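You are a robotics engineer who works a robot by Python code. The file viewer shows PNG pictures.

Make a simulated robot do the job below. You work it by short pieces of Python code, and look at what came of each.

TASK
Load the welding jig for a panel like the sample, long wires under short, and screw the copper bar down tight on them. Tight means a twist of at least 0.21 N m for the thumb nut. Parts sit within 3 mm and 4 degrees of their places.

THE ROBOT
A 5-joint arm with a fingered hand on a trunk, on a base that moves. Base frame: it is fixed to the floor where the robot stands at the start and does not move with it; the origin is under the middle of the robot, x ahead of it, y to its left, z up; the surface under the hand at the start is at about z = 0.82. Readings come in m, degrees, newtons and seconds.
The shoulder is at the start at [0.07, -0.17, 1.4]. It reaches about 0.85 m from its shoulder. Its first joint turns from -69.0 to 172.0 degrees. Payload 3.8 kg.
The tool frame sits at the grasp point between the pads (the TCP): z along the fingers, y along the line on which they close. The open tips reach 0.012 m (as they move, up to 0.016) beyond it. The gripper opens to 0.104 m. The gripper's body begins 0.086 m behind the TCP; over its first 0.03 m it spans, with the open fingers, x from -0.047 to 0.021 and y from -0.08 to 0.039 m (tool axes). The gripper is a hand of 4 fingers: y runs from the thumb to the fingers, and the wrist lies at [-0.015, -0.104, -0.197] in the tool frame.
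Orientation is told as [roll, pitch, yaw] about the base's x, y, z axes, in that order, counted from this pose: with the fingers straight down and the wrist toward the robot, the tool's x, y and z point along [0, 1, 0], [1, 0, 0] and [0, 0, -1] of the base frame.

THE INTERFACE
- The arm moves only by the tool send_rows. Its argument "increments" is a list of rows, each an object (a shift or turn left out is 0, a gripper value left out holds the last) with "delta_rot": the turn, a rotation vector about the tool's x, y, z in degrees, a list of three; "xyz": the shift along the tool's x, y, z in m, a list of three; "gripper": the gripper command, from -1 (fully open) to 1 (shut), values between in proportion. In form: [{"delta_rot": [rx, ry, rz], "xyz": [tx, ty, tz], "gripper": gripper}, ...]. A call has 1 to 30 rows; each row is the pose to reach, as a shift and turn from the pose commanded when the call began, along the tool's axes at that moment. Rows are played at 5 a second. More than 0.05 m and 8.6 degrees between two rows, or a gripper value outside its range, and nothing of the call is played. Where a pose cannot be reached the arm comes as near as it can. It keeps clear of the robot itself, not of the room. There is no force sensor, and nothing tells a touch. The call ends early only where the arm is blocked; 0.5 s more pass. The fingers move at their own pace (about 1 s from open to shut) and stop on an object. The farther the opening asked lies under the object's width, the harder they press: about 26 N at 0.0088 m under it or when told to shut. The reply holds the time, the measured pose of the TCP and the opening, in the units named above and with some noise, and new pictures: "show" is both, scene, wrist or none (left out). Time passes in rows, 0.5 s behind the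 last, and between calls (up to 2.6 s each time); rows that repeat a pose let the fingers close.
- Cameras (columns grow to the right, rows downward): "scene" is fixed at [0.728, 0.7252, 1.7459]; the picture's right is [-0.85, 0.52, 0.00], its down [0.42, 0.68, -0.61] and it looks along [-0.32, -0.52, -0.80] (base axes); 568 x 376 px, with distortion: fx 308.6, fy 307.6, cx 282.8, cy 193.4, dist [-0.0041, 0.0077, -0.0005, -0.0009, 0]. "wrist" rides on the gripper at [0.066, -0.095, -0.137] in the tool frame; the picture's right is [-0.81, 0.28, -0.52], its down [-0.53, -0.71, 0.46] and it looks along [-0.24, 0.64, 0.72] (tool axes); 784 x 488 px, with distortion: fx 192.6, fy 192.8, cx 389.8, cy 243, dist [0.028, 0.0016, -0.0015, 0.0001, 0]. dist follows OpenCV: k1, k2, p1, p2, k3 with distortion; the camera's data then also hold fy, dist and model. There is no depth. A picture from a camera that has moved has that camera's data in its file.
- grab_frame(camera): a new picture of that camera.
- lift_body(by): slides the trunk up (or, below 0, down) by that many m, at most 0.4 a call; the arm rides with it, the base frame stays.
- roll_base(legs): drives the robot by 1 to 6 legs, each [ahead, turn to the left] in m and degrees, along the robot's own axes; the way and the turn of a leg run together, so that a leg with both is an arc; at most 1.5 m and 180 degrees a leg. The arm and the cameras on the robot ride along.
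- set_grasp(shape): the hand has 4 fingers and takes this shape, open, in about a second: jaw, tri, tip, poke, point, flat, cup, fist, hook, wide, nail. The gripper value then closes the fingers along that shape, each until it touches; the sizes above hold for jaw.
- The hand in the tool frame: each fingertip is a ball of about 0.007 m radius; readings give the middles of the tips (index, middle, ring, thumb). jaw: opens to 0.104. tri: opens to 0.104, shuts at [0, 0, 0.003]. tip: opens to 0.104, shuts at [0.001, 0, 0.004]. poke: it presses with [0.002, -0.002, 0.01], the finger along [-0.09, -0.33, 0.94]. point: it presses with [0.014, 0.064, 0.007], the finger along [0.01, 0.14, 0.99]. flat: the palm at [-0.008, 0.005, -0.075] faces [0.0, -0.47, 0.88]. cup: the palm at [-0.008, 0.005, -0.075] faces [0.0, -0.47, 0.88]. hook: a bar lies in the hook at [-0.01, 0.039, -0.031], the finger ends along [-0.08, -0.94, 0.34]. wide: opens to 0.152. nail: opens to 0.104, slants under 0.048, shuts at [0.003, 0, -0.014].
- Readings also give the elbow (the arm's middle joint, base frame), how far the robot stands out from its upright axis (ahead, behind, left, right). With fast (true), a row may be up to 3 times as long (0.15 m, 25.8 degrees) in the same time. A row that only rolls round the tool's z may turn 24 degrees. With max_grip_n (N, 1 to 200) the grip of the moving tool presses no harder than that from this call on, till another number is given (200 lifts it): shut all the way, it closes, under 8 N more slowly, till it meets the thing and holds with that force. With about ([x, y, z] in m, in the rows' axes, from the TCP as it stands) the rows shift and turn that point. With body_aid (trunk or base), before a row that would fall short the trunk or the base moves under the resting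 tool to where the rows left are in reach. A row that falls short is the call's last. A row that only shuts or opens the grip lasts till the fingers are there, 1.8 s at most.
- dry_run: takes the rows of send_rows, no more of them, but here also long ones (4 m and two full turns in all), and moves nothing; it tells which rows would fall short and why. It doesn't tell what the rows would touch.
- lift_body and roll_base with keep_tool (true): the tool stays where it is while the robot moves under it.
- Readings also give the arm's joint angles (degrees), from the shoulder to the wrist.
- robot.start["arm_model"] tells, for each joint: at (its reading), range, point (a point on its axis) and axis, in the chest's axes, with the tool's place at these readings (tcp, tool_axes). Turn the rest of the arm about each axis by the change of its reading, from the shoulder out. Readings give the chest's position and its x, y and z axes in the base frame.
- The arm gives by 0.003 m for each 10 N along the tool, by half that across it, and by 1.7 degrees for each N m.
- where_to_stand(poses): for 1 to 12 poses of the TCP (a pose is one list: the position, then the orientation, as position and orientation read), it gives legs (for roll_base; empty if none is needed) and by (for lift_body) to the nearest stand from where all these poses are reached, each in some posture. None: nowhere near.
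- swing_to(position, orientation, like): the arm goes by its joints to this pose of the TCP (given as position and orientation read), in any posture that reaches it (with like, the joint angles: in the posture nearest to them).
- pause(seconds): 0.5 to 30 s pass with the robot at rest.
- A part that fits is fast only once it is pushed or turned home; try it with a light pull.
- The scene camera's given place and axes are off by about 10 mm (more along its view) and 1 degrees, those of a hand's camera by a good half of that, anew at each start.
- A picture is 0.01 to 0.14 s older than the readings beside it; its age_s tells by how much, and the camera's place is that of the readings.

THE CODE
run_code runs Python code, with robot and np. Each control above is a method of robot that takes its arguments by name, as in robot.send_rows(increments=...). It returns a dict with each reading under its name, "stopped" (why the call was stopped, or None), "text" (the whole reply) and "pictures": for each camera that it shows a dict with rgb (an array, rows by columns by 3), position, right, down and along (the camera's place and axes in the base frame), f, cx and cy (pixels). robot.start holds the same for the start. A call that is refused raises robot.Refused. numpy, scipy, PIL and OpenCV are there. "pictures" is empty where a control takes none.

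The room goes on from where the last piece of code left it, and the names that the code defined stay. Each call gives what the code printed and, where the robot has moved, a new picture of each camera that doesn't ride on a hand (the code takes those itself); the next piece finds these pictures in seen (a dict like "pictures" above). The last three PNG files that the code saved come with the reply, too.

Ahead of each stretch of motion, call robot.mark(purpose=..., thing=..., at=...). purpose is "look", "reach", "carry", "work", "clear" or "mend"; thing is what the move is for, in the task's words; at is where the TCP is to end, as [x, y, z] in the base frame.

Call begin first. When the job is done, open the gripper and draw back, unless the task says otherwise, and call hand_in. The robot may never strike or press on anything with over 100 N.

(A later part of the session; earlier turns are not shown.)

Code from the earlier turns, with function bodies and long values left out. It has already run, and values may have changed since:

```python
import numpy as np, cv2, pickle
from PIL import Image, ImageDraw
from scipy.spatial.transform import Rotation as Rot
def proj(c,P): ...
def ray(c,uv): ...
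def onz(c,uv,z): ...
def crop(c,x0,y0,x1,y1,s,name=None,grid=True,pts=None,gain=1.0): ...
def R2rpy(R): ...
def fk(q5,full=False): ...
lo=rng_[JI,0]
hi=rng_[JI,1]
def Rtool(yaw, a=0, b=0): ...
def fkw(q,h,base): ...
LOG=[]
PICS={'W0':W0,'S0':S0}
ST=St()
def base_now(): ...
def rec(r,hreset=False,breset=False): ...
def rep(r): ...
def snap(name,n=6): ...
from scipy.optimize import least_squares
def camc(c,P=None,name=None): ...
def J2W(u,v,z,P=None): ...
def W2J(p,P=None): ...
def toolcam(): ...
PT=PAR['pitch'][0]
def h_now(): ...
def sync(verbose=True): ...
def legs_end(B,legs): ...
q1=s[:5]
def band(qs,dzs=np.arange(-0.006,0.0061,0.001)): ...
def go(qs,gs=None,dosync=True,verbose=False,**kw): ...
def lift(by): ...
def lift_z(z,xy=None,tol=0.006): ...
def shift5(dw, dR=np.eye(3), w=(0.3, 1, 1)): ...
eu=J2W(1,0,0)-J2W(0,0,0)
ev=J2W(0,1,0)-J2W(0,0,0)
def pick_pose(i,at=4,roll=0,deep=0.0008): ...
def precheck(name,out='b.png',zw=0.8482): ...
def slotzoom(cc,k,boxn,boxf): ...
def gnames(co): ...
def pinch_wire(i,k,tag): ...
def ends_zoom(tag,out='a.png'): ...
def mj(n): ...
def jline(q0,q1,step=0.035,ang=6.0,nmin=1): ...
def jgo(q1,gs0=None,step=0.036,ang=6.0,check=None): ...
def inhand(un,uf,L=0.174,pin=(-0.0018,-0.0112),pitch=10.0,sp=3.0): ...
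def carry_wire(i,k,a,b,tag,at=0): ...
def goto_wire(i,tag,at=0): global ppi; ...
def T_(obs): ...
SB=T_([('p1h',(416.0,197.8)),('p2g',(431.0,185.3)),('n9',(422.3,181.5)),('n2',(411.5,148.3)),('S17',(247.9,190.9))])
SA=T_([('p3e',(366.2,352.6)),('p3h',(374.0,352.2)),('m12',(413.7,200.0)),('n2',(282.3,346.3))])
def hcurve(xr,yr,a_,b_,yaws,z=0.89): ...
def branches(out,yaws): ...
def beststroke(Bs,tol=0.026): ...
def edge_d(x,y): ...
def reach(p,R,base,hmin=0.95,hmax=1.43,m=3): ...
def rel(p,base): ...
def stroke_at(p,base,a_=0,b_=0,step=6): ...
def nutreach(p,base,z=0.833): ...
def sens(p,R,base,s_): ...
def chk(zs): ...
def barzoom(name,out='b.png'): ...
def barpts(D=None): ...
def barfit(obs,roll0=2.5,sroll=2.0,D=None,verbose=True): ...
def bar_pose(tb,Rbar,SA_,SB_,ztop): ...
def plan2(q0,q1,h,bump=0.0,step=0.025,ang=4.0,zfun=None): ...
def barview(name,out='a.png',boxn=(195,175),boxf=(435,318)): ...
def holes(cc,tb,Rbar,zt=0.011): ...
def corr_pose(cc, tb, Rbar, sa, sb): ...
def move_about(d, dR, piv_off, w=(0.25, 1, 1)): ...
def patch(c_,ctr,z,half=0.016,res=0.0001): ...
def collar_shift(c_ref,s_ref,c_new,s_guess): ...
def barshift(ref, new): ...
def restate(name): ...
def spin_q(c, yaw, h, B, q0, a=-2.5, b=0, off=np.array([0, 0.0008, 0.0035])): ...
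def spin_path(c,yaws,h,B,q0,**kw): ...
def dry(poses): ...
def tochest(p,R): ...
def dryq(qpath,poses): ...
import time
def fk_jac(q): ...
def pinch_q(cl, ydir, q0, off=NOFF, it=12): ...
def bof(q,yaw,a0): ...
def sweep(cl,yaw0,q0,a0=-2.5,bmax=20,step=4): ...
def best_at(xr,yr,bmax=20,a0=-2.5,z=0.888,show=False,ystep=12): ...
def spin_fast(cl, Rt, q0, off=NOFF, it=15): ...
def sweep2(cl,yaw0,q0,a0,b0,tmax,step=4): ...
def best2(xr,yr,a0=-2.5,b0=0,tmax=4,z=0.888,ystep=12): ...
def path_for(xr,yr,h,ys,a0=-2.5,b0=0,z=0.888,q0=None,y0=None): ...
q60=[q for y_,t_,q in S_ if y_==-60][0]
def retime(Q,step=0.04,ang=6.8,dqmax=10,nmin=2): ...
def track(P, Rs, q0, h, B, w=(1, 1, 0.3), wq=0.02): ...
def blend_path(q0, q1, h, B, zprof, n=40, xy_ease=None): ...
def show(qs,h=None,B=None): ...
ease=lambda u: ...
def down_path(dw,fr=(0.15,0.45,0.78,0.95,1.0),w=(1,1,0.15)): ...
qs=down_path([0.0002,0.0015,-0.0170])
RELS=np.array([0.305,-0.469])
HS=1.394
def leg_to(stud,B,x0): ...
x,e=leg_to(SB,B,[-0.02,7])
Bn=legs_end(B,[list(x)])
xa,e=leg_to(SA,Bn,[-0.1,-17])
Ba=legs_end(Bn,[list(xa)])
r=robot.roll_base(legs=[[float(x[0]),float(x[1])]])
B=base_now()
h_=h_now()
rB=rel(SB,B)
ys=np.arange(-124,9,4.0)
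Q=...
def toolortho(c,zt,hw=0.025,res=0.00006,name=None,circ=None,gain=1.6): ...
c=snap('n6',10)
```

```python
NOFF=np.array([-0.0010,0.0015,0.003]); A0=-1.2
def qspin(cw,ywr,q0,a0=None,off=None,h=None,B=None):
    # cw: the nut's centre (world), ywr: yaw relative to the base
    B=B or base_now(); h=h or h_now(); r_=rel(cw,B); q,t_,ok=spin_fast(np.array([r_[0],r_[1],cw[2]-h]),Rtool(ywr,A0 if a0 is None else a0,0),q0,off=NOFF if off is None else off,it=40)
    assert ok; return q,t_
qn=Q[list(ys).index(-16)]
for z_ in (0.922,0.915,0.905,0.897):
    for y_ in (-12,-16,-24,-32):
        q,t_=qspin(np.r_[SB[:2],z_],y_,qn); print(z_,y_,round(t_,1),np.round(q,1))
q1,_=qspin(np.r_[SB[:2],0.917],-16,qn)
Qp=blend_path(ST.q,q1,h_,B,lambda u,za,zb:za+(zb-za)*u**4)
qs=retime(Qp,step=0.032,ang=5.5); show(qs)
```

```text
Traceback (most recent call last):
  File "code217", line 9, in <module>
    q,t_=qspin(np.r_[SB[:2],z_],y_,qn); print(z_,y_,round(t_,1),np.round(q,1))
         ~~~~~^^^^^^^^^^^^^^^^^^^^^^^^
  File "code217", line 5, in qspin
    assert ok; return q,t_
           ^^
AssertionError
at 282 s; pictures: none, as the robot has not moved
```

```python
def qspin(cw,ywr,q0,a0=None,off=None,h=None,B=None,wy=3):
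    B=B or base_now(); h=h or h_now(); r_=rel(cw,B); cl=np.array([r_[0],r_[1],cw[2]-h]); Rt=Rtool(ywr,A0 if a0 is None else a0,0); off=NOFF if off is None else off
    def f(q):
        p,R=fk(q); e=Rot.from_matrix(R@Rt.T).as_rotvec(degrees=True); return np.r_[(p+R@off-cl)/0.0001,e[0],e[1],e[2]*wy]
    r=least_squares(f,np.clip(q0,lo+0.6,hi-0.6),bounds=(lo+0.5,hi-0.5)); return r.x,float(np.hypot(*r.fun[3:5]))
for z_ in (0.922,0.915,0.905,0.897):
    for y_ in (-12,-16,-24,-32):
        q,t_=qspin(np.r_[SB[:2],z_],y_,qn); print(z_,y_,round(t_,1),np.round(q,1))
q1,_=qspin(np.r_[SB[:2],0.917],-24,qn)
Qp=blend_path(ST.q,q1,h_,B,lambda u,za,zb:za+(zb-za)*u**4)
qs=retime(Qp,step=0.032,ang=5.5); show(qs)
```

```text
0.922 -12 10.6 [-58.   87.1 111.8 -35.9  92.4]
0.922 -16 8.8 [-57.6  86.2 111.9 -37.   95.7]
0.922 -24 5.2 [-56.5  83.9 112.4 -39.5 101.5]
0.922 -32 1.7 [-54.3  80.  113.1 -43.  105.3]
0.915 -12 7.6 [-57.4  85.3 108.9 -30.1  92.4]
0.915 -16 6.1 [-56.6  83.8 109.4 -31.8  94.8]
0.915 -24 3.2 [-54.5  80.1 110.4 -36.1  98.6]
0.915 -32 0.6 [-51.6  75.2 111.8 -41.6 100.5]
0.905 -12 3.6 [-54.4  79.4 105.3 -23.4  88.4]
0.905 -16 2.9 [-53.5  77.7 106.4 -26.8  90. ]
0.905 -24 1.2 [-51.2  73.9 108.3 -33.5  92.6]
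0.905 -32 0.4 [-48.4  69.5 110.1 -40.6  94.4]
0.897 -12 1.3 [-51.6  74.1 103.5 -21.1  83.4]
0.897 -16 1.0 [-50.8  72.8 104.7 -24.9  85.2]
0.897 -24 0.1 [-48.8  69.6 106.9 -32.4  88.2]
0.897 -32 1.0 [-46.2  65.8 108.7 -40.   90.2]
   [0.5773 0.5017 0.9426] [-0.1 -1.3 40. ] [ 46.   18.2  37.5 -48.4  20.4]
   [0.5838 0.4923 0.9426] [-0.3 -1.4 38.8] [ 44.6  19.   39.6 -49.5  21.5]
   [0.5937 0.4773 0.9426] [-0.7 -1.6 36.9] [ 42.5  20.4  42.8 -51.1  23.2]
   [0.6067 0.4563 0.9426] [-1.2 -2.1 34.4] [ 39.7  22.3  46.7 -52.9  25.6]
   [0.6224 0.4292 0.9426] [-1.9 -2.9 31.3] [ 36.2  24.7  51.3 -54.6  28.8]
   [0.6373 0.4016 0.9426] [-2.7 -3.9 28.5] [ 32.6  27.3  55.3 -55.9  32. ]
   [0.6514 0.3736 0.9426] [-3.4 -5.2 25.9] [ 29.   29.9  58.8 -56.7  35.3]
   [0.6646 0.3453 0.9427] [-4.2 -6.5 23.6] [ 25.3  32.6  62.1 -57.1  38.7]
   [0.677  0.3164 0.9425] [-5.1 -8.1 21.6] [ 21.3  35.4  65.  -57.1  42.2]
   [0.6884 0.2872 0.9425] [-5.9 -9.9 20. ] [ 17.   38.3  67.7 -56.5  45.9]
   [0.6986 0.2576 0.9424] [ -6.8 -11.8  19.2] [ 12.2  41.4  70.3 -55.3  49.8]
   [0.707  0.2274 0.9422] [ -7.7 -13.8  19.3] [  6.5  44.8  72.9 -53.2  54.2]
   [0.712  0.1966 0.9417] [ -8.7 -15.9  21. ] [ -0.6  48.9  75.9 -49.6  59.2]
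   [0.7086 0.167  0.9407] [ -9.5 -17.3  25.2] [-10.   53.9  79.7 -44.3  65.3]
   [0.6892 0.1477 0.9386] [ -9.6 -16.6  30.2] [-19.8  59.   84.9 -40.4  71.6]
   [0.6592 0.1391 0.9357] [ -9.  -14.4  34.4] [-27.9  63.1  90.7 -38.8  77.1]
   [0.6285 0.1341 0.9328] [ -7.9 -11.7  38. ] [-34.7  67.   95.7 -37.5  81.8]
   [0.5977 0.1292 0.9297] [-6.7 -8.5 41. ] [-40.8  70.9 100.1 -36.6  86.4]
   [0.567  0.1235 0.9264] [-5.3 -5.1 43.3] [-46.4  74.8 104.2 -36.2  91.1]
   [0.5433 0.1181 0.9237] [-4.1 -2.3 44.4] [-50.4  77.8 107.2 -36.4  94.8]
   [0.5262 0.1138 0.9217] [-3.3 -0.3 45. ] [-53.   79.7 109.3 -36.6  97.5]
   [0.5158 0.1109 0.9205] [-2.8  1.  45.3] [-54.6  80.9 110.5 -36.8  99. ]
   [0.5118 0.1098 0.92  ] [-2.6  1.5 45.4] [-55.2  81.3 111.  -36.9  99.6]
at 282 s; pictures: none, as the robot has not moved
```

```python
def straight(q0,q1,h,B,zprof,n=40,wp=0.02,wt=3.0,wj=10.0):
    (pa,Ra),(pb,Rb_)=fkw(q0,h,B),fkw(q1,h,B); U=np.linspace(0,1,n+1); Q0=np.array([q0+(q1-q0)*u for u in U])
    def f(x):
        Q=np.vstack([q0,x.reshape(-1,5),q1]); o=[]
        for u,q in zip(U[1:-1],Q[1:-1]):
            p,R=fkw(q,h,B); o+=[(p[2]-zprof(u,pa[2],pb[2]))/0.001,*((p[:2]-(pa+(pb-pa)*u)[:2])/wp),R[2,0]*57/wt,R[2,1]*57/wt]
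        return np.r_[o,(np.diff(Q,axis=0)*n/wj/4).ravel(),(np.diff(Q,2,axis=0)*2).ravel()]
    r=least_squares(f,np.clip(Q0[1:-1],lo+1.1,hi-1.1).ravel(),bounds=(np.tile(lo+1,n-1),np.tile(hi-1,n-1)),max_nfev=25)
    return np.vstack([q0,r.x.reshape(-1,5),q1])
q1,t_=qspin(np.r_[SB[:2],0.912],-31,qn); print(q1,t_)
t0=time.time(); Qp=straight(ST.q,q1,h_,B,lambda u,za,zb:za+(zb-za)*u**4,n=16,wt=8,wp=0.03); print(time.time()-t0)
from scipy.interpolate import CubicSpline
dense=lambda Q,n=80:CubicSpline(np.linspace(0,1,len(Q)),Q)(np.linspace(0,1,n))
qs=retime(dense(Qp),step=0.032,ang=5.5); show(qs)
```

```text
[-51.0035  74.0328 111.0932 -40.429   98.4314] 0.5056817669795914
4.871530771255493
   [0.5767 0.5027 0.9427] [ 0.2 -1.7 40. ] [ 45.6  18.1  38.1 -48.2  20.7]
   [0.5811 0.4956 0.9427] [ 0.7 -2.8 38.7] [ 43.3  18.9  41.7 -48.7  22.6]
   [0.5866 0.4831 0.9427] [ 1.4 -4.4 36.7] [ 39.5  20.   47.3 -49.5  25.6]
   [0.5912 0.4637 0.9427] [ 2.4 -6.6 34.3] [ 34.1  21.8  55.  -50.6  29.9]
   [0.5933 0.4342 0.9426] [ 3.7 -9.1 31.7] [ 26.7  24.3  64.7 -51.7  35.7]
   [0.5919 0.4029 0.9425] [  4.7 -11.2  29.8] [ 19.4  27.1  73.3 -52.3  41.3]
   [0.5885 0.3718 0.9422] [  5.3 -12.8  28.7] [ 12.5  30.2  80.6 -52.5  46.6]
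   [0.5837 0.3408 0.9417] [  5.6 -14.   28.2] [  5.7  33.5  86.8 -52.2  51.8]
   [0.5778 0.3101 0.9409] [  5.6 -14.7  28.3] [ -1.   37.2  92.2 -51.6  57. ]
   [0.571  0.2795 0.9397] [  5.3 -14.9  28.9] [ -7.8  41.2  96.8 -50.6  62.3]
   [0.5635 0.2491 0.938 ] [  4.7 -14.5  30. ] [-14.8  45.8 100.8 -49.4  67.9]
   [0.5553 0.219  0.9356] [  3.9 -13.4  31.5] [-22.   50.9 104.1 -47.9  73.8]
   [0.5463 0.1892 0.9321] [  2.8 -11.4  33.3] [-29.4  56.6 106.7 -46.1  80. ]
   [0.5361 0.16   0.9274] [ 1.7 -8.4 35.3] [-37.1  62.7 108.7 -44.1  86.5]
   [0.5268 0.1378 0.9226] [ 0.8 -5.4 36.8] [-43.1  67.6 109.8 -42.5  91.7]
   [0.5191 0.1224 0.9186] [ 0.2 -3.  37.8] [-47.4  71.1 110.6 -41.4  95.4]
   [0.5138 0.1132 0.916 ] [-0.1 -1.4 38.3] [-50.   73.3 111.  -40.7  97.6]
   [0.5117 0.1098 0.915 ] [-0.2 -0.8 38.5] [-51.   74.  111.1 -40.4  98.4]
at 282 s; pictures: none, as the robot has not moved
```

```python
go(qs,verbose=True)
c=camc(snap('s1',10)); p,R=c['tool']; print(p,R2rpy(R),'nut axis',p+R@NOFF,SB)
P=proj(c,np.array([SB,SB-[0,0,0.014]])); print(P)
crop(c,335,240,425,340,9,'a.png',pts=P,gain=1.3)
crop(c,150,100,600,488,2.6,'b.png',pts=P)
```

```text
mid [ 0.   0.   0.   0.   0.   0.   0.   0.   0.   0.   0.   0.   0.   0.   0.   0.   0.  -0.5] wid [13 13 13 13 13 13 13 13 13 13 13 13 13 13 13 13 13 12]
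   dz -0.0004 min band 12
t 286.4 stop None pos [0.5124, 0.1096, 0.913] ori [-0.2, -0.8, 38.7] w 0.0231 h 1.3944
   meas-cmd mm [ 0.7 -0.9 -2.1] deg [0.06 0.   0.16] dq [ 0.3  -0.53 -0.39  0.33 -0.73]
[0.5124 0.11   0.9126] [-0.2122 -0.788  38.704 ] nut axis [0.5142 0.1102 0.9096] [0.5136 0.11   0.8871]
[[372.7861 291.7287]
 [366.6943 295.3927]]
at 286 s; pictures: scene, a.png, b.png
```

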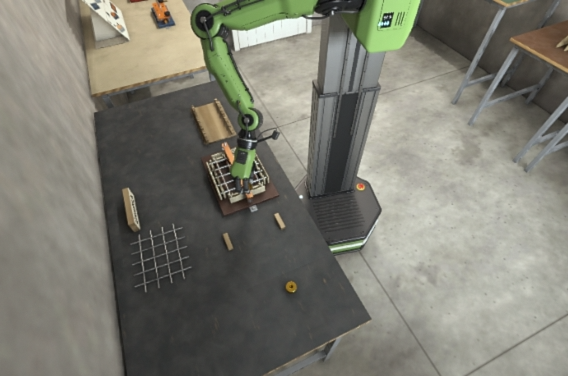

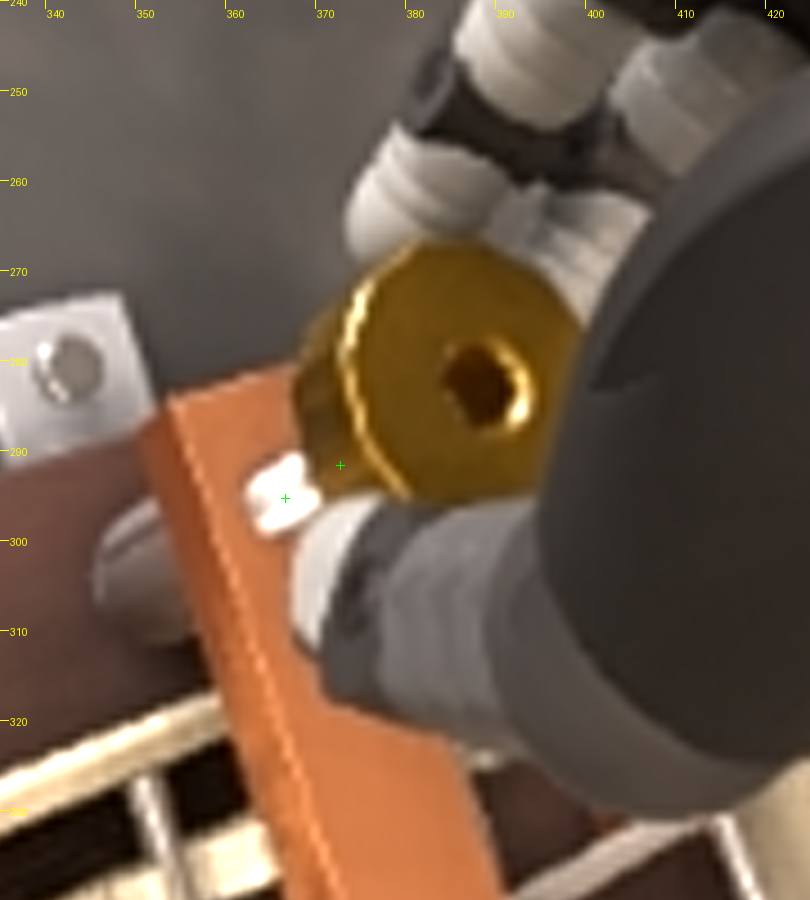

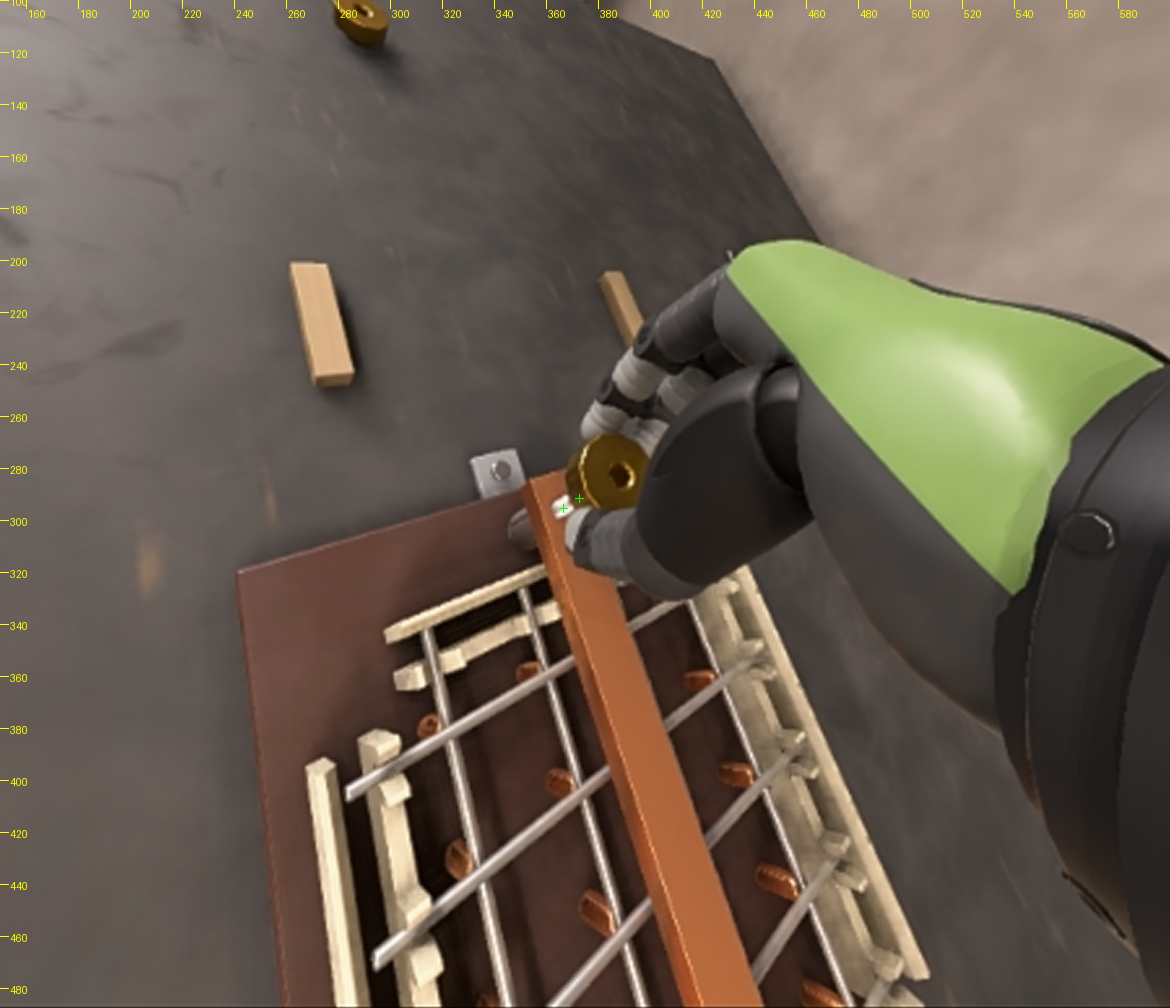

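```python
def jview(c,ctr,z,half=0.025,res=0.00006,name=None,circ=(),gain=1.0,lines=()):
    I=Image.fromarray(np.clip(patch(c,ctr,z,half,res)*gain,0,255).astype(np.uint8)); d=ImageDraw.Draw(I)
    # up = +u, left = +v, origin at ctr
    for t in np.arange(-np.floor(half/0.005)*0.005,half,0.005 if half<0.04 else 0.02):
        k=(half-t)/res; d.line([(k,0),(k,8)],fill=(255,255,0)); d.text((k-6,10),'%d'%round(t*1000),fill=(255,255,0)); d.line([(0,k),(8,k)],fill=(255,255,0)); d.text((10,k-4),'%d'%round(t*1000),fill=(255,255,0))
    for (pc,rr,col) in circ:
        dd=np.array(pc)[:3]-ctr; a,b,r_=(half-dd@ev)/res,(half-dd@eu)/res,rr/res; d.ellipse([a-r_,b-r_,a+r_,b+r_],outline=col)
    if name: I.save(name)
    return I
G=(0,255,0); Bl=(0,160,255)
jview(c,SB,0.8735,name='a.png',circ=[(SB,0.004,G),(SB,0.005,G),(p+R@NOFF,0.004,Bl)],gain=0.9)
jview(c,J2W([0,0.06,0.86]),0.8605,half=0.11,res=0.0002,name='b.png')
print(W2J(SB),W2J(c['position']))
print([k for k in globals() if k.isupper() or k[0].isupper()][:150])
```

```text
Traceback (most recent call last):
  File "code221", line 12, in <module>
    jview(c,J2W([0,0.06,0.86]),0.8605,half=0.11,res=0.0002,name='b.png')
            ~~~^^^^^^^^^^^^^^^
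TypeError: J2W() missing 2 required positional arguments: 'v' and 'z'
at 286 s; pictures: a.png
```

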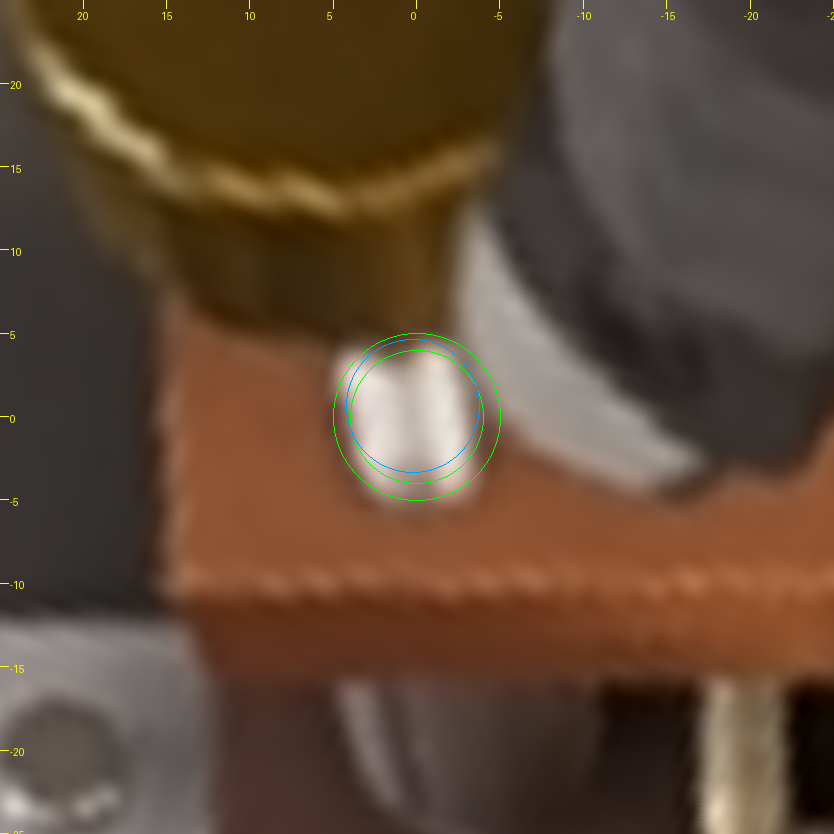

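```python
I=jview(c,J2W(0,0.06,0.86),0.8605,half=0.11,res=0.0002,name='b.png')
print(W2J(SB),W2J(c['position']))
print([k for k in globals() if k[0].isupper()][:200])
```

```text
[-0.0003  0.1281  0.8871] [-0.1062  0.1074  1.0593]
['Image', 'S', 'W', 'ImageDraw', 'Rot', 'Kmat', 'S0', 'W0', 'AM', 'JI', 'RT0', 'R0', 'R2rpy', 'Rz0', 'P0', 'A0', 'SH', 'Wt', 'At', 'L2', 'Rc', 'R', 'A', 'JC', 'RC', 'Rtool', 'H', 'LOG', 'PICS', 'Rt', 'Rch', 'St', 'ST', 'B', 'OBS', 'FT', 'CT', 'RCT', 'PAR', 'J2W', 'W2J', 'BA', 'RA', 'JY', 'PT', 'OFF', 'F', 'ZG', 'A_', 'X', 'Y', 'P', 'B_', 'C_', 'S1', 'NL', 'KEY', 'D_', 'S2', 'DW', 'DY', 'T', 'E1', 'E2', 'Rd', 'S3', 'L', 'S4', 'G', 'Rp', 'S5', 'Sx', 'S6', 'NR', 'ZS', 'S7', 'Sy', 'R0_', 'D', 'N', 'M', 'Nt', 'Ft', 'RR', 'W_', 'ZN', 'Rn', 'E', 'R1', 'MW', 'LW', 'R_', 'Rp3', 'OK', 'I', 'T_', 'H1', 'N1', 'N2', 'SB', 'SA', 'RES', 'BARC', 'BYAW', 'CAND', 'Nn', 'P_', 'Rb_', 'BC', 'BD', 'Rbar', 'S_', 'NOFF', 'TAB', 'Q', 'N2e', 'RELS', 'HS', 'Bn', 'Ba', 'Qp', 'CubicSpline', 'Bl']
at 286 s; pictures: b.png
```

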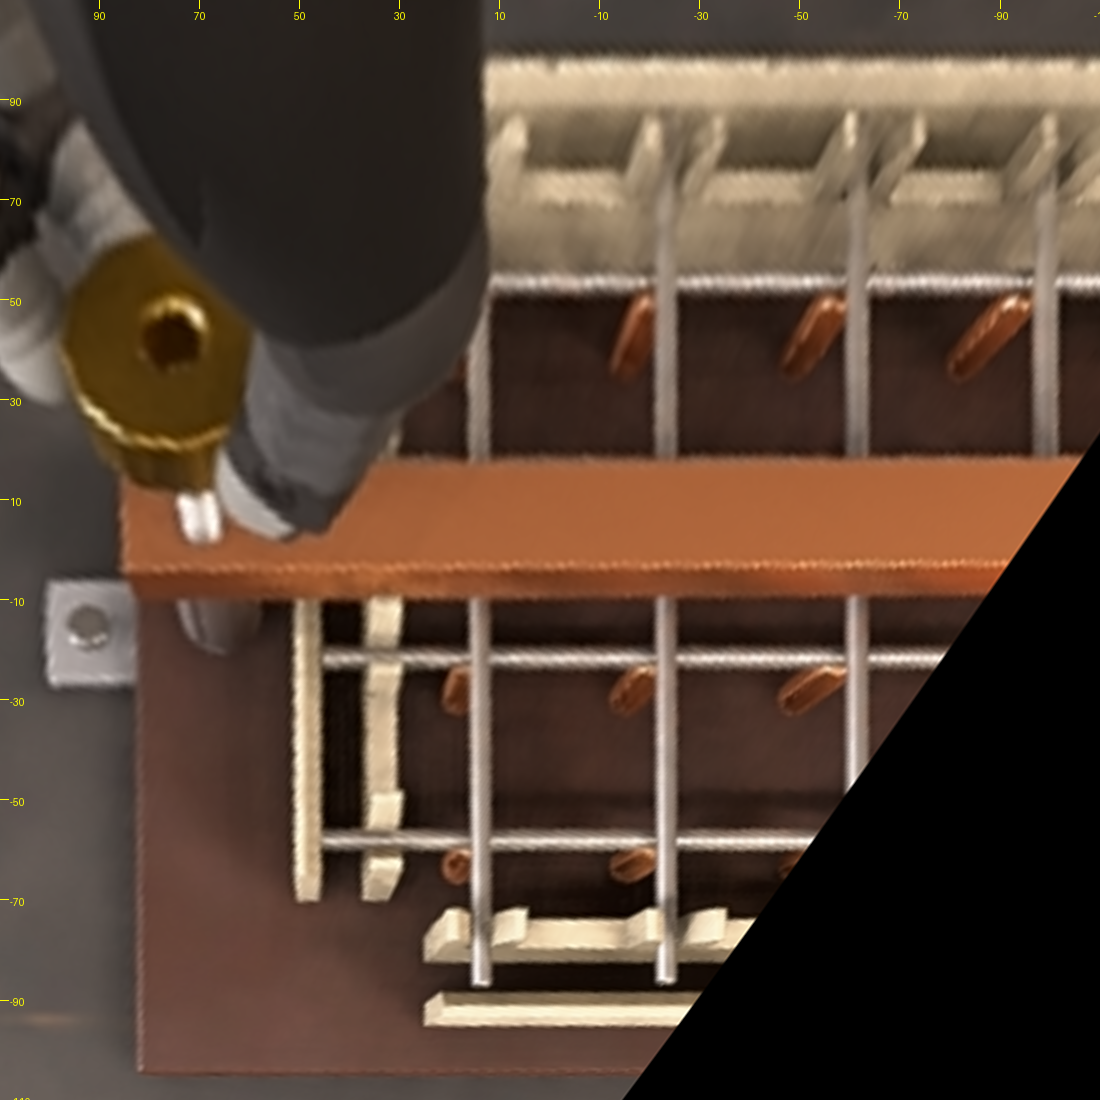

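```python
print(PT)
CB=np.r_[SB[:2],0.0]+[-0.0003,0,0]
def npath(zs,yws,ctr=None,q0=None):
    q=ST.q if q0 is None else q0; out=[]; T=[]
    for z_,y_ in zip(zs,yws):
        q,t_=qspin(np.r_[(CB if ctr is None else ctr)[:2],z_],y_,q); out.append(q); T.append(t_)
    print('   tilt',np.round(T,1)); return out
def nutshift(ref,new):
    A_=PICS[ref]['rgb'].astype(np.float32); B_=PICS[new]['rgb'].astype(np.float32); u,v,hw=388,282,8
    a_=cv2.resize(A_[v-hw:v+hw,u-hw:u+hw],None,fx=10,fy=10,interpolation=cv2.INTER_CUBIC); b_=cv2.resize(B_[v-hw-6:v+hw+6,u-hw-6:u+hw+6],None,fx=10,fy=10,interpolation=cv2.INTER_CUBIC)
    m=cv2.matchTemplate(b_,a_,cv2.TM_CCOEFF_NORMED); _,mx,_,loc=cv2.minMaxLoc(m); return np.array(loc)/10-6,round(mx,2)
def look(name,S_=None,ref='s1'):
    S_=SB if S_ is None else S_
    c=camc(snap(name,8)); p,R=c['tool']; ctr=p+R@NOFF
    print('   nut centre - stud mm',np.round([(ctr-S_)@eu*1000,(ctr-S_)@ev*1000],1),'z',round(ctr[2],4),'rpy',np.round(R2rpy(R),1),'nut in picture',nutshift(ref,name),'tips',np.round(np.array(LOG[-1]['fingertips'])[[0,1,3]]*1000,1).tolist())
    I=Image.new('RGB',(1500,760)); I.paste(crop(c,340,245,420,330,9,gain=1.25),(0,0)); I.paste(jview(c,S_,0.8735,half=0.038,res=0.0001,circ=[(S_,0.004,G),(S_,0.016,G)]),(730,0)); I.save('a.png'); return c
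qs=npath([0.909,0.904,0.900,0.898,0.897],[-29.5,-27,-25,-24,-24])
go(qs,verbose=True); c=look('s2')
```

```text
0.03816758927247746
   tilt [0.6 0.5 0.4 0.3 0.2]
   mid [0. 0. 0. 0. 0.] wid [13 13 13 13 13]
   dz 0.0 min band 13
t 287.6 stop None pos [0.5126, 0.1094, 0.8999] ori [-0.1, -0.9, 45.9] w 0.023 h 1.3945
   meas-cmd mm [ 1.2 -0.4 -0.2] deg [-0.15  0.06  0.34] dq [-0.16  0.32 -0.1   0.23  0.12]
   nut centre - stud mm [0.5 0.2] z 0.8967 rpy [-0.1 -0.9 45.9] nut in picture (array([0.6, 0.2]), 0.94) tips [[9.9, 16.9, 4.1], [-10.1, 19.4, 4.3], [-0.9, -19.7, 2.7]]
at 288 s; pictures: scene, a.png
```

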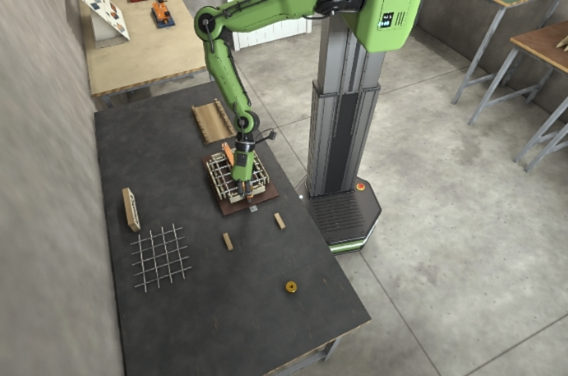

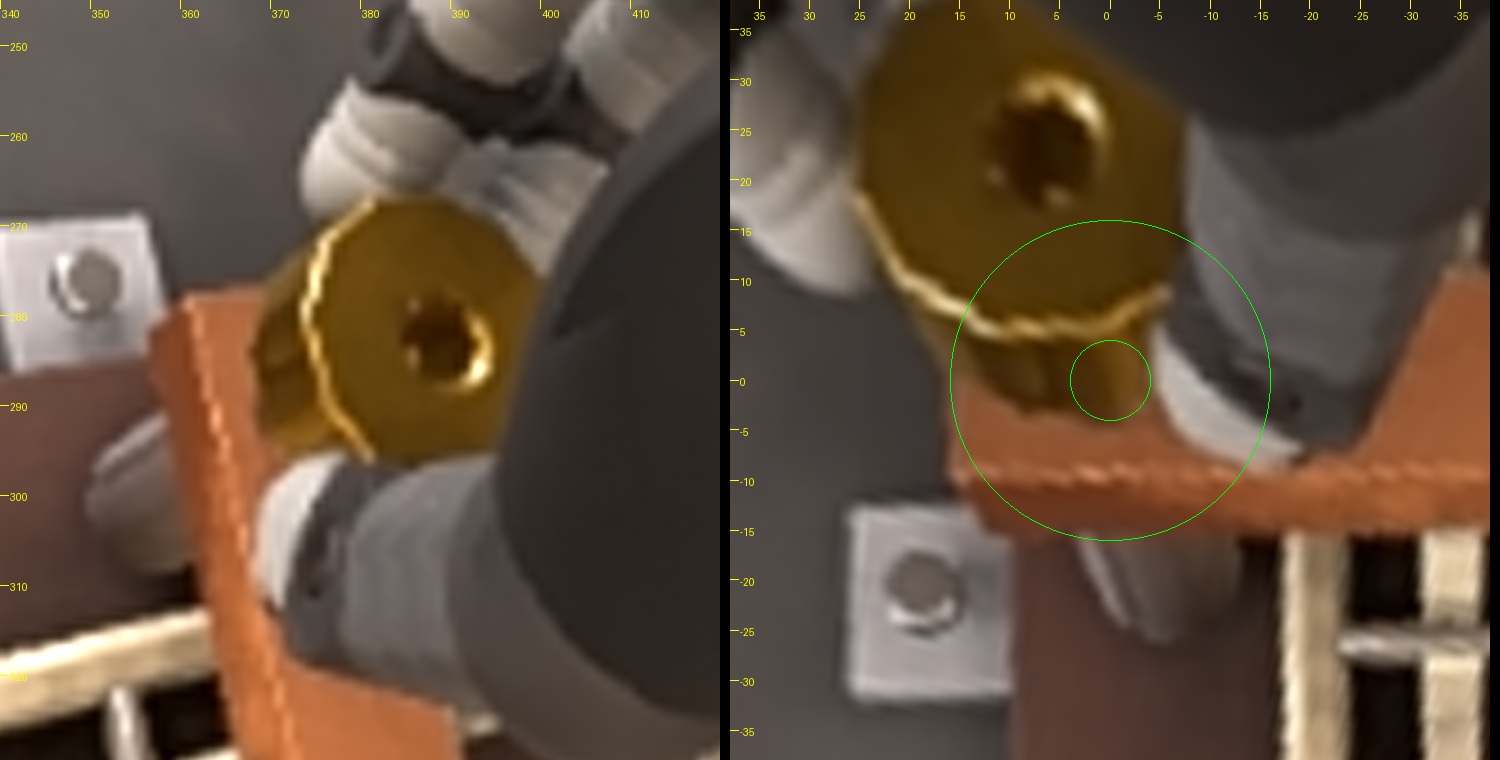

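```python
CB=CB+0.0004*ev
qs=npath([0.8955,0.894],[-22.5,-22])
go(qs); c=look('s3')
```

```text
tilt [0.1 0. ]
   dz -0.0001 min band 12
t 288.2 stop None pos [0.5112, 0.1099, 0.8971] ori [-0.1, -1.2, 47.6] w 0.023 h 1.3944
   meas-cmd mm [-0.4 -0.2  0.1] deg [-0.11 -0.05  0.04] dq [-0.02  0.06 -0.   -0.03 -0.14]
   nut centre - stud mm [-0.4  0.8] z 0.8937 rpy [-0.1 -1.2 47.7] nut in picture (array([0.7, 0.2]), 0.93) tips [[9.9, 16.9, 4.1], [-10.4, 20.1, 3.8], [-0.9, -19.2, 2.7]]
at 288 s; pictures: scene, a.png
```

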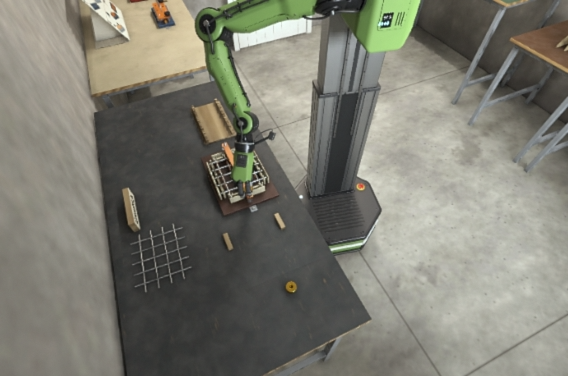

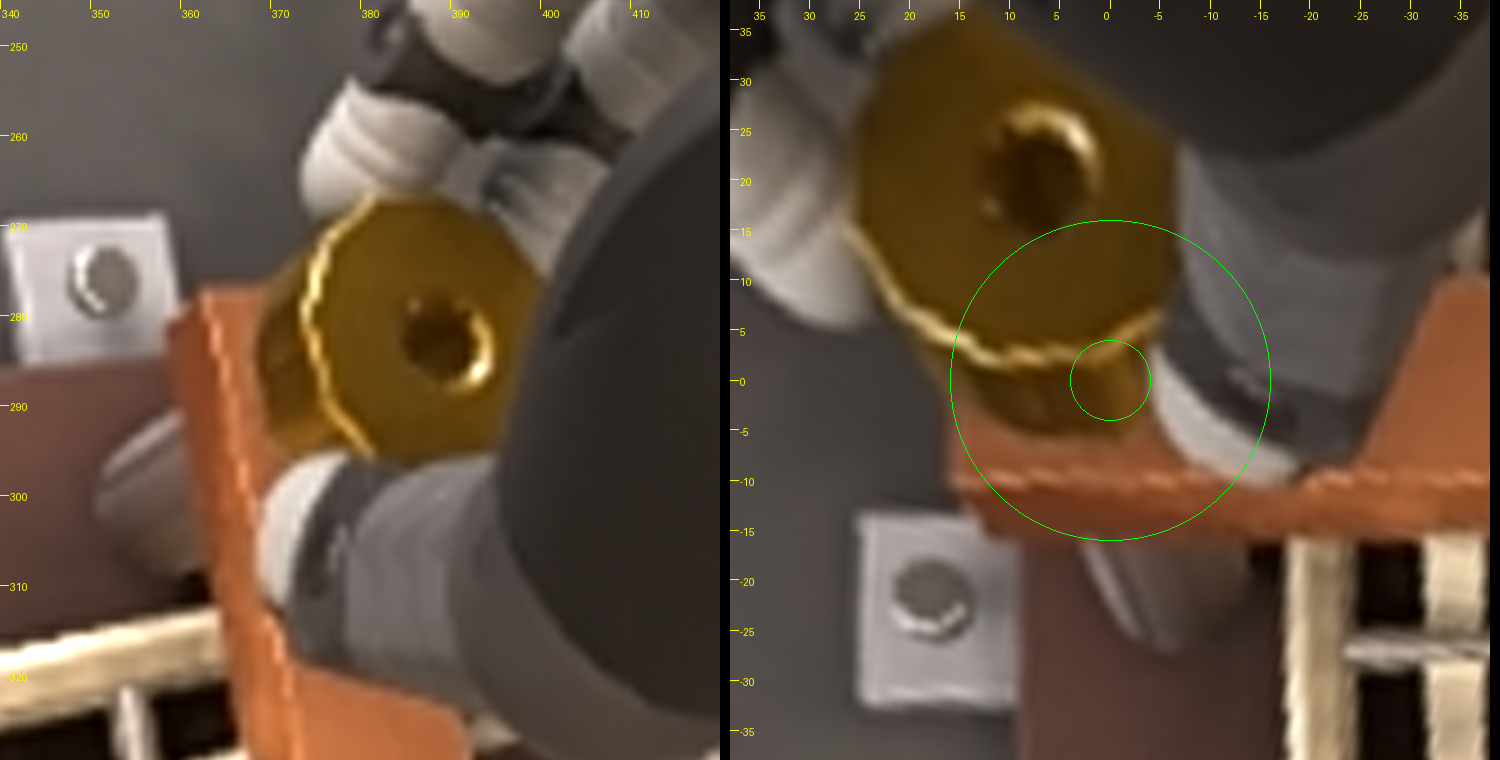

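```python
qs=npath([0.8925,0.891],[-20.5,-19.5])
go(qs); c=look('s4')
```

```text
tilt [0.1 0.2]
   dz 0.0 min band 13
t 288.9 stop None pos [0.5118, 0.1096, 0.8946] ori [-0.1, -1.4, 49.9] w 0.023 h 1.3944
   meas-cmd mm [ 0.2 -0.4  0.6] deg [-0.11 -0.09 -0.16] dq [-0.08  0.27  0.21 -0.46  0.24]
   nut centre - stud mm [0.  0.8] z 0.8912 rpy [-0.1 -1.4 49.9] nut in picture (array([0.8, 0.1]), 0.91) tips [[8.3, 18.4, 4.3], [-10.4, 20.1, 3.8], [-0.9, -19.2, 2.7]]
at 289 s; pictures: scene, a.png
```

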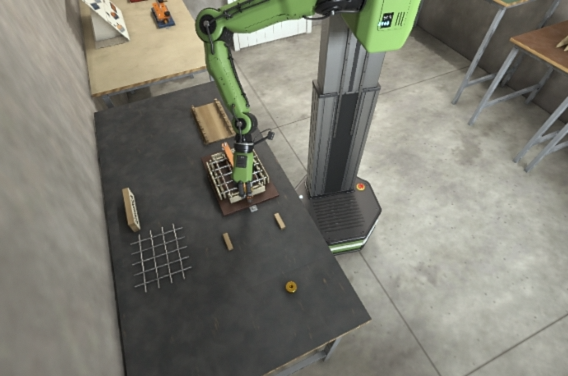

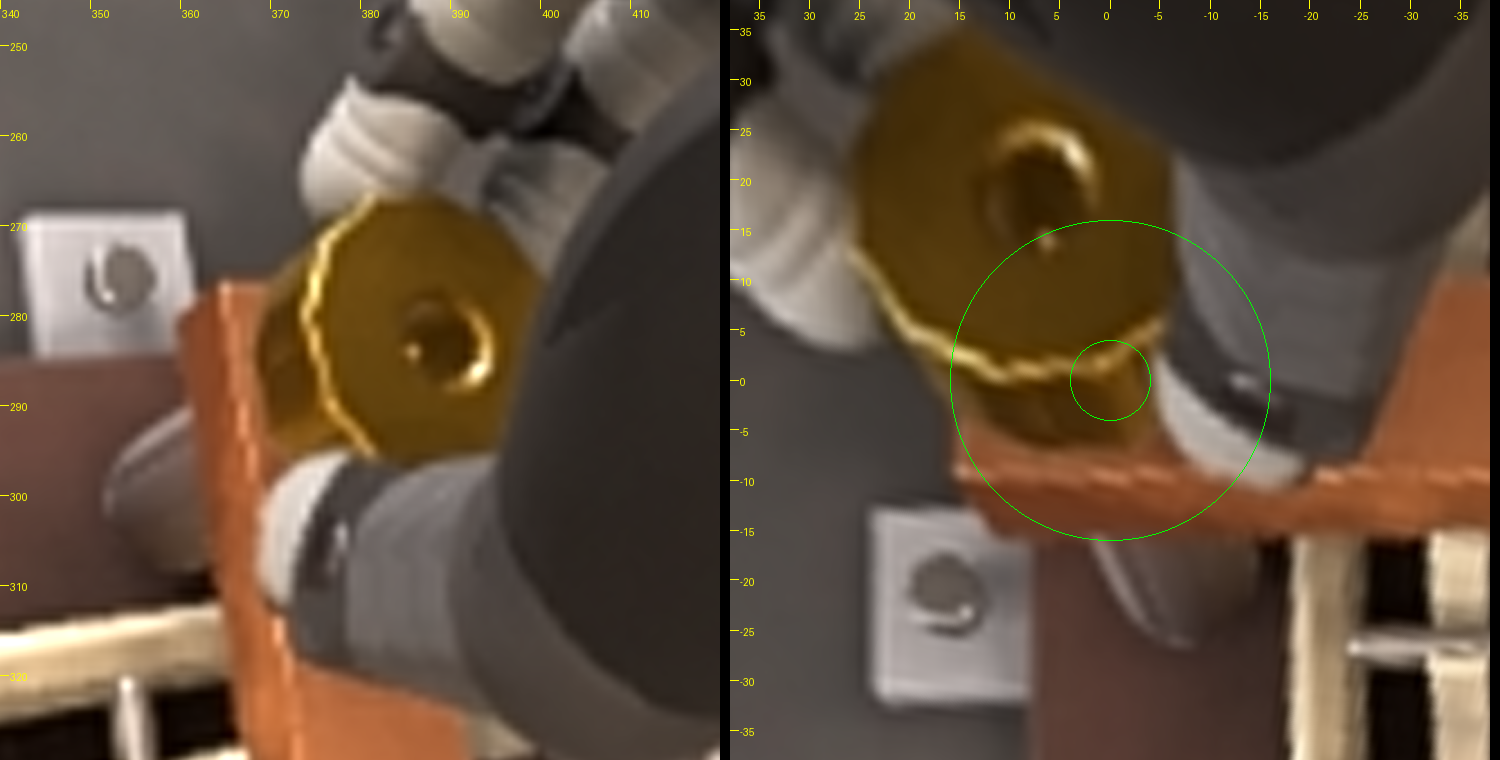

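```python
qs=npath([0.8895,0.888],[-18,-17])
go(qs); c=look('s5')
```

```text
tilt [0.3 0.5]
   dz -0.0001 min band 12
t 289.6 stop None pos [0.512, 0.1103, 0.8914] ori [-0.1, -1.8, 52.4] w 0.0215 h 1.3945
   meas-cmd mm [0.5 0.6 0.4] deg [-0.04 -0.17 -0.16] dq [ 0.09  0.18  0.27 -0.53  0.12]
   nut centre - stud mm [-0.1  1.2] z 0.8881 rpy [-0.1 -1.8 52.4] nut in picture (array([0.8, 0.3]), 0.95) tips [[8.3, 18.4, 4.3], [-10.4, 20.1, 3.8], [-0.9, -19.2, 2.7]]
at 290 s; pictures: scene, a.png
```

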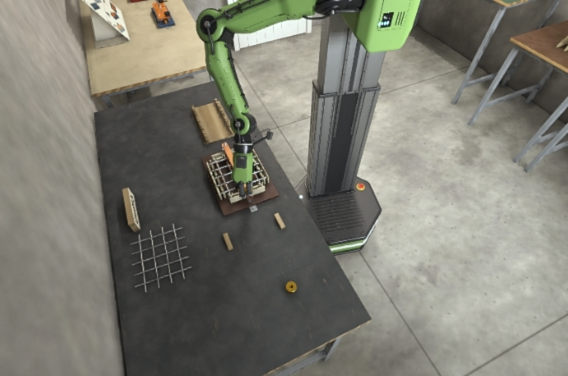

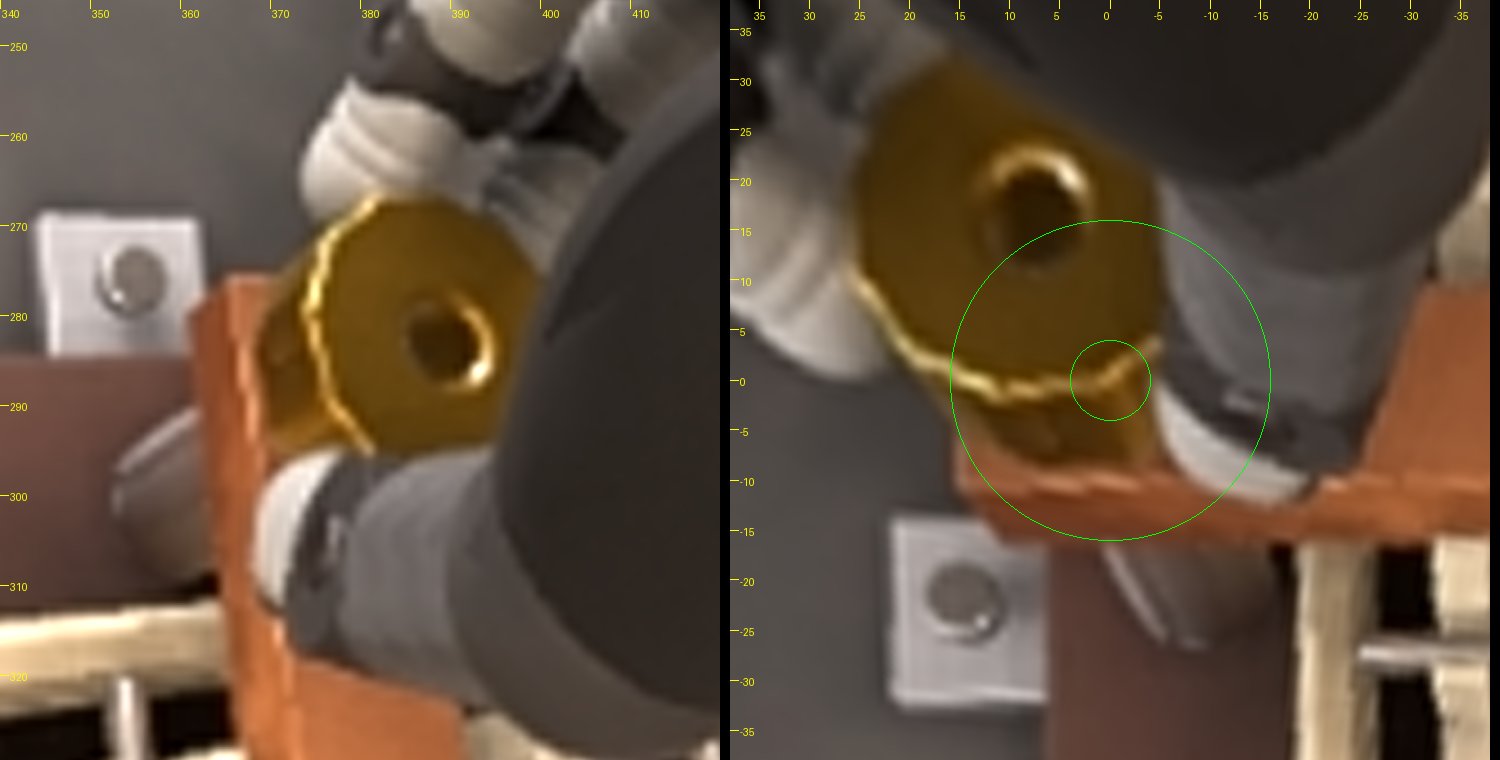

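```python
HM=np.zeros((488,784),np.uint8)
cv2.fillPoly(HM,[np.array([(362,255),(390,225),(420,190),(470,185),(784,190),(784,488),(560,488),(480,400),(440,340),(375,330),(360,310)])],255)
def gray(c): return np.clip(c['rgb'].mean(2),0,255).astype(np.uint8)
def relpose(ca,cb,zj=0.856,verbose=True):
    # ca, cb: corrected cameras; returns cb's tool pose as the pictures give it, with ca taken as right
    ga=gray(ca); pts=cv2.goodFeaturesToTrack(ga,400,0.01,5,mask=255-HM).reshape(-1,2)
    Pw=np.array([onz(ca,u,zj) for u in pts]).reshape(-1,3); Jc=np.array([W2J(p_) for p_ in Pw])
    m=(np.abs(Jc[:,0])<0.1)&(np.abs(Jc[:,1])<0.115)&(pts[:,1]<478)&((Pw-ca['position'])@ca['along']>0); pts,Pw=pts[m],Pw[m]
    # warp b into a's view by the plane, then track what is left
    Y,X=np.mgrid[0:488:1,0:784:1]; rr=ray(ca,np.c_[X.ravel(),Y.ravel()].astype(float)); t=(zj-ca['position'][2])/np.minimum(rr[:,2],-1e-3)
    uv=proj(cb,ca['position']+rr*t[:,None]).astype(np.float32); mx,my=uv[:,0].reshape(488,784),uv[:,1].reshape(488,784)
    gb=cv2.remap(gray(cb),mx,my,cv2.INTER_CUBIC); hb=cv2.remap(HM,mx,my,cv2.INTER_NEAREST,borderValue=255)
    p2,st,er=cv2.calcOpticalFlowPyrLK(ga,gb,pts.astype(np.float32),None,winSize=(11,11),maxLevel=1)
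    hb=cv2.dilate(hb,np.ones((11,11),np.uint8)); ok=(st[:,0]==1)&(hb[pts[:,1].astype(int),pts[:,0].astype(int)]==0)
    U=proj(cb,np.array([onz(ca,u,zj) for u in p2[ok]]).reshape(-1,3)); Pw=Pw[ok]; piv=cb['tool'][0]
    def f(x): return np.r_[((proj(cb,piv+Rot.from_rotvec(-x[3:],degrees=True).apply(Pw-piv-x[:3]*1e-3))-U)/0.3).ravel(),x[3:]/0.15]
    r=least_squares(f,np.zeros(6),loss='soft_l1')
    if verbose: print('   n',ok.sum(),'picture - reading mm',np.round(r.x[:3],1),'deg',np.round(r.x[3:],2),'rms',round(float(np.median(np.abs(r.fun[:-3]))*0.3),2),'-> TCP',np.round(piv+r.x[:3]*1e-3,4))
    return piv+r.x[:3]*1e-3,Rot.from_rotvec(r.x[3:],degrees=True).as_matrix()@cb['tool'][1]
for n_ in ('s2','s3','s4','s5'): relpose(camc(PICS['s1']),camc(PICS[n_]))
```

```text
n 141 picture - reading mm [-0.6 -0.7 -0.6] deg [-0.12 -0.   -0.02] rms 0.22 -> TCP [0.5117 0.109  0.8991]
   n 136 picture - reading mm [ 0.2 -0.8 -1. ] deg [-0.07  0.07  0.  ] rms 0.2 -> TCP [0.5117 0.1096 0.8957]
   n 132 picture - reading mm [-0.2 -0.7 -0.7] deg [-0.02  0.03  0.07] rms 0.23 -> TCP [0.5117 0.1096 0.8934]
   n 125 picture - reading mm [ 0.1 -0.4 -0.6] deg [-0.5  0.2  0. ] rms 0.28 -> TCP [0.512  0.1102 0.8905]
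at 290 s; pictures: none, as the robot has not moved
```

```python
qs=npath([0.8865,0.8855],[-17,-17])
go(qs); c=look('s6'); relpose(camc(PICS['s1']),c)
```

```text
tilt [0.8 0.9]
   dz 0.0 min band 13
t 290.2 stop None pos [0.5114, 0.1099, 0.8908] ori [-0.1, -2.0, 52.6] w 0.0216 h 1.3942
   meas-cmd mm [-0.   0.3  2.3] deg [-0.19 -0.07  0.04] dq [-0.29  0.87  0.34 -0.32  0.7 ]
   nut centre - stud mm [-0.4  1. ] z 0.8877 rpy [-0.1 -2.  52.7] nut in picture (array([ 1.3, -0.2]), 0.93) tips [[8.3, 18.4, 4.3], [-10.4, 20.1, 3.8], [0.5, -19.8, 2.9]]
   n 125 picture - reading mm [ 0.3 -0.5 -0.7] deg [-0.33  0.08  0.12] rms 0.28 -> TCP [0.5119 0.1098 0.8899]
at 290 s; pictures: scene, a.png
```

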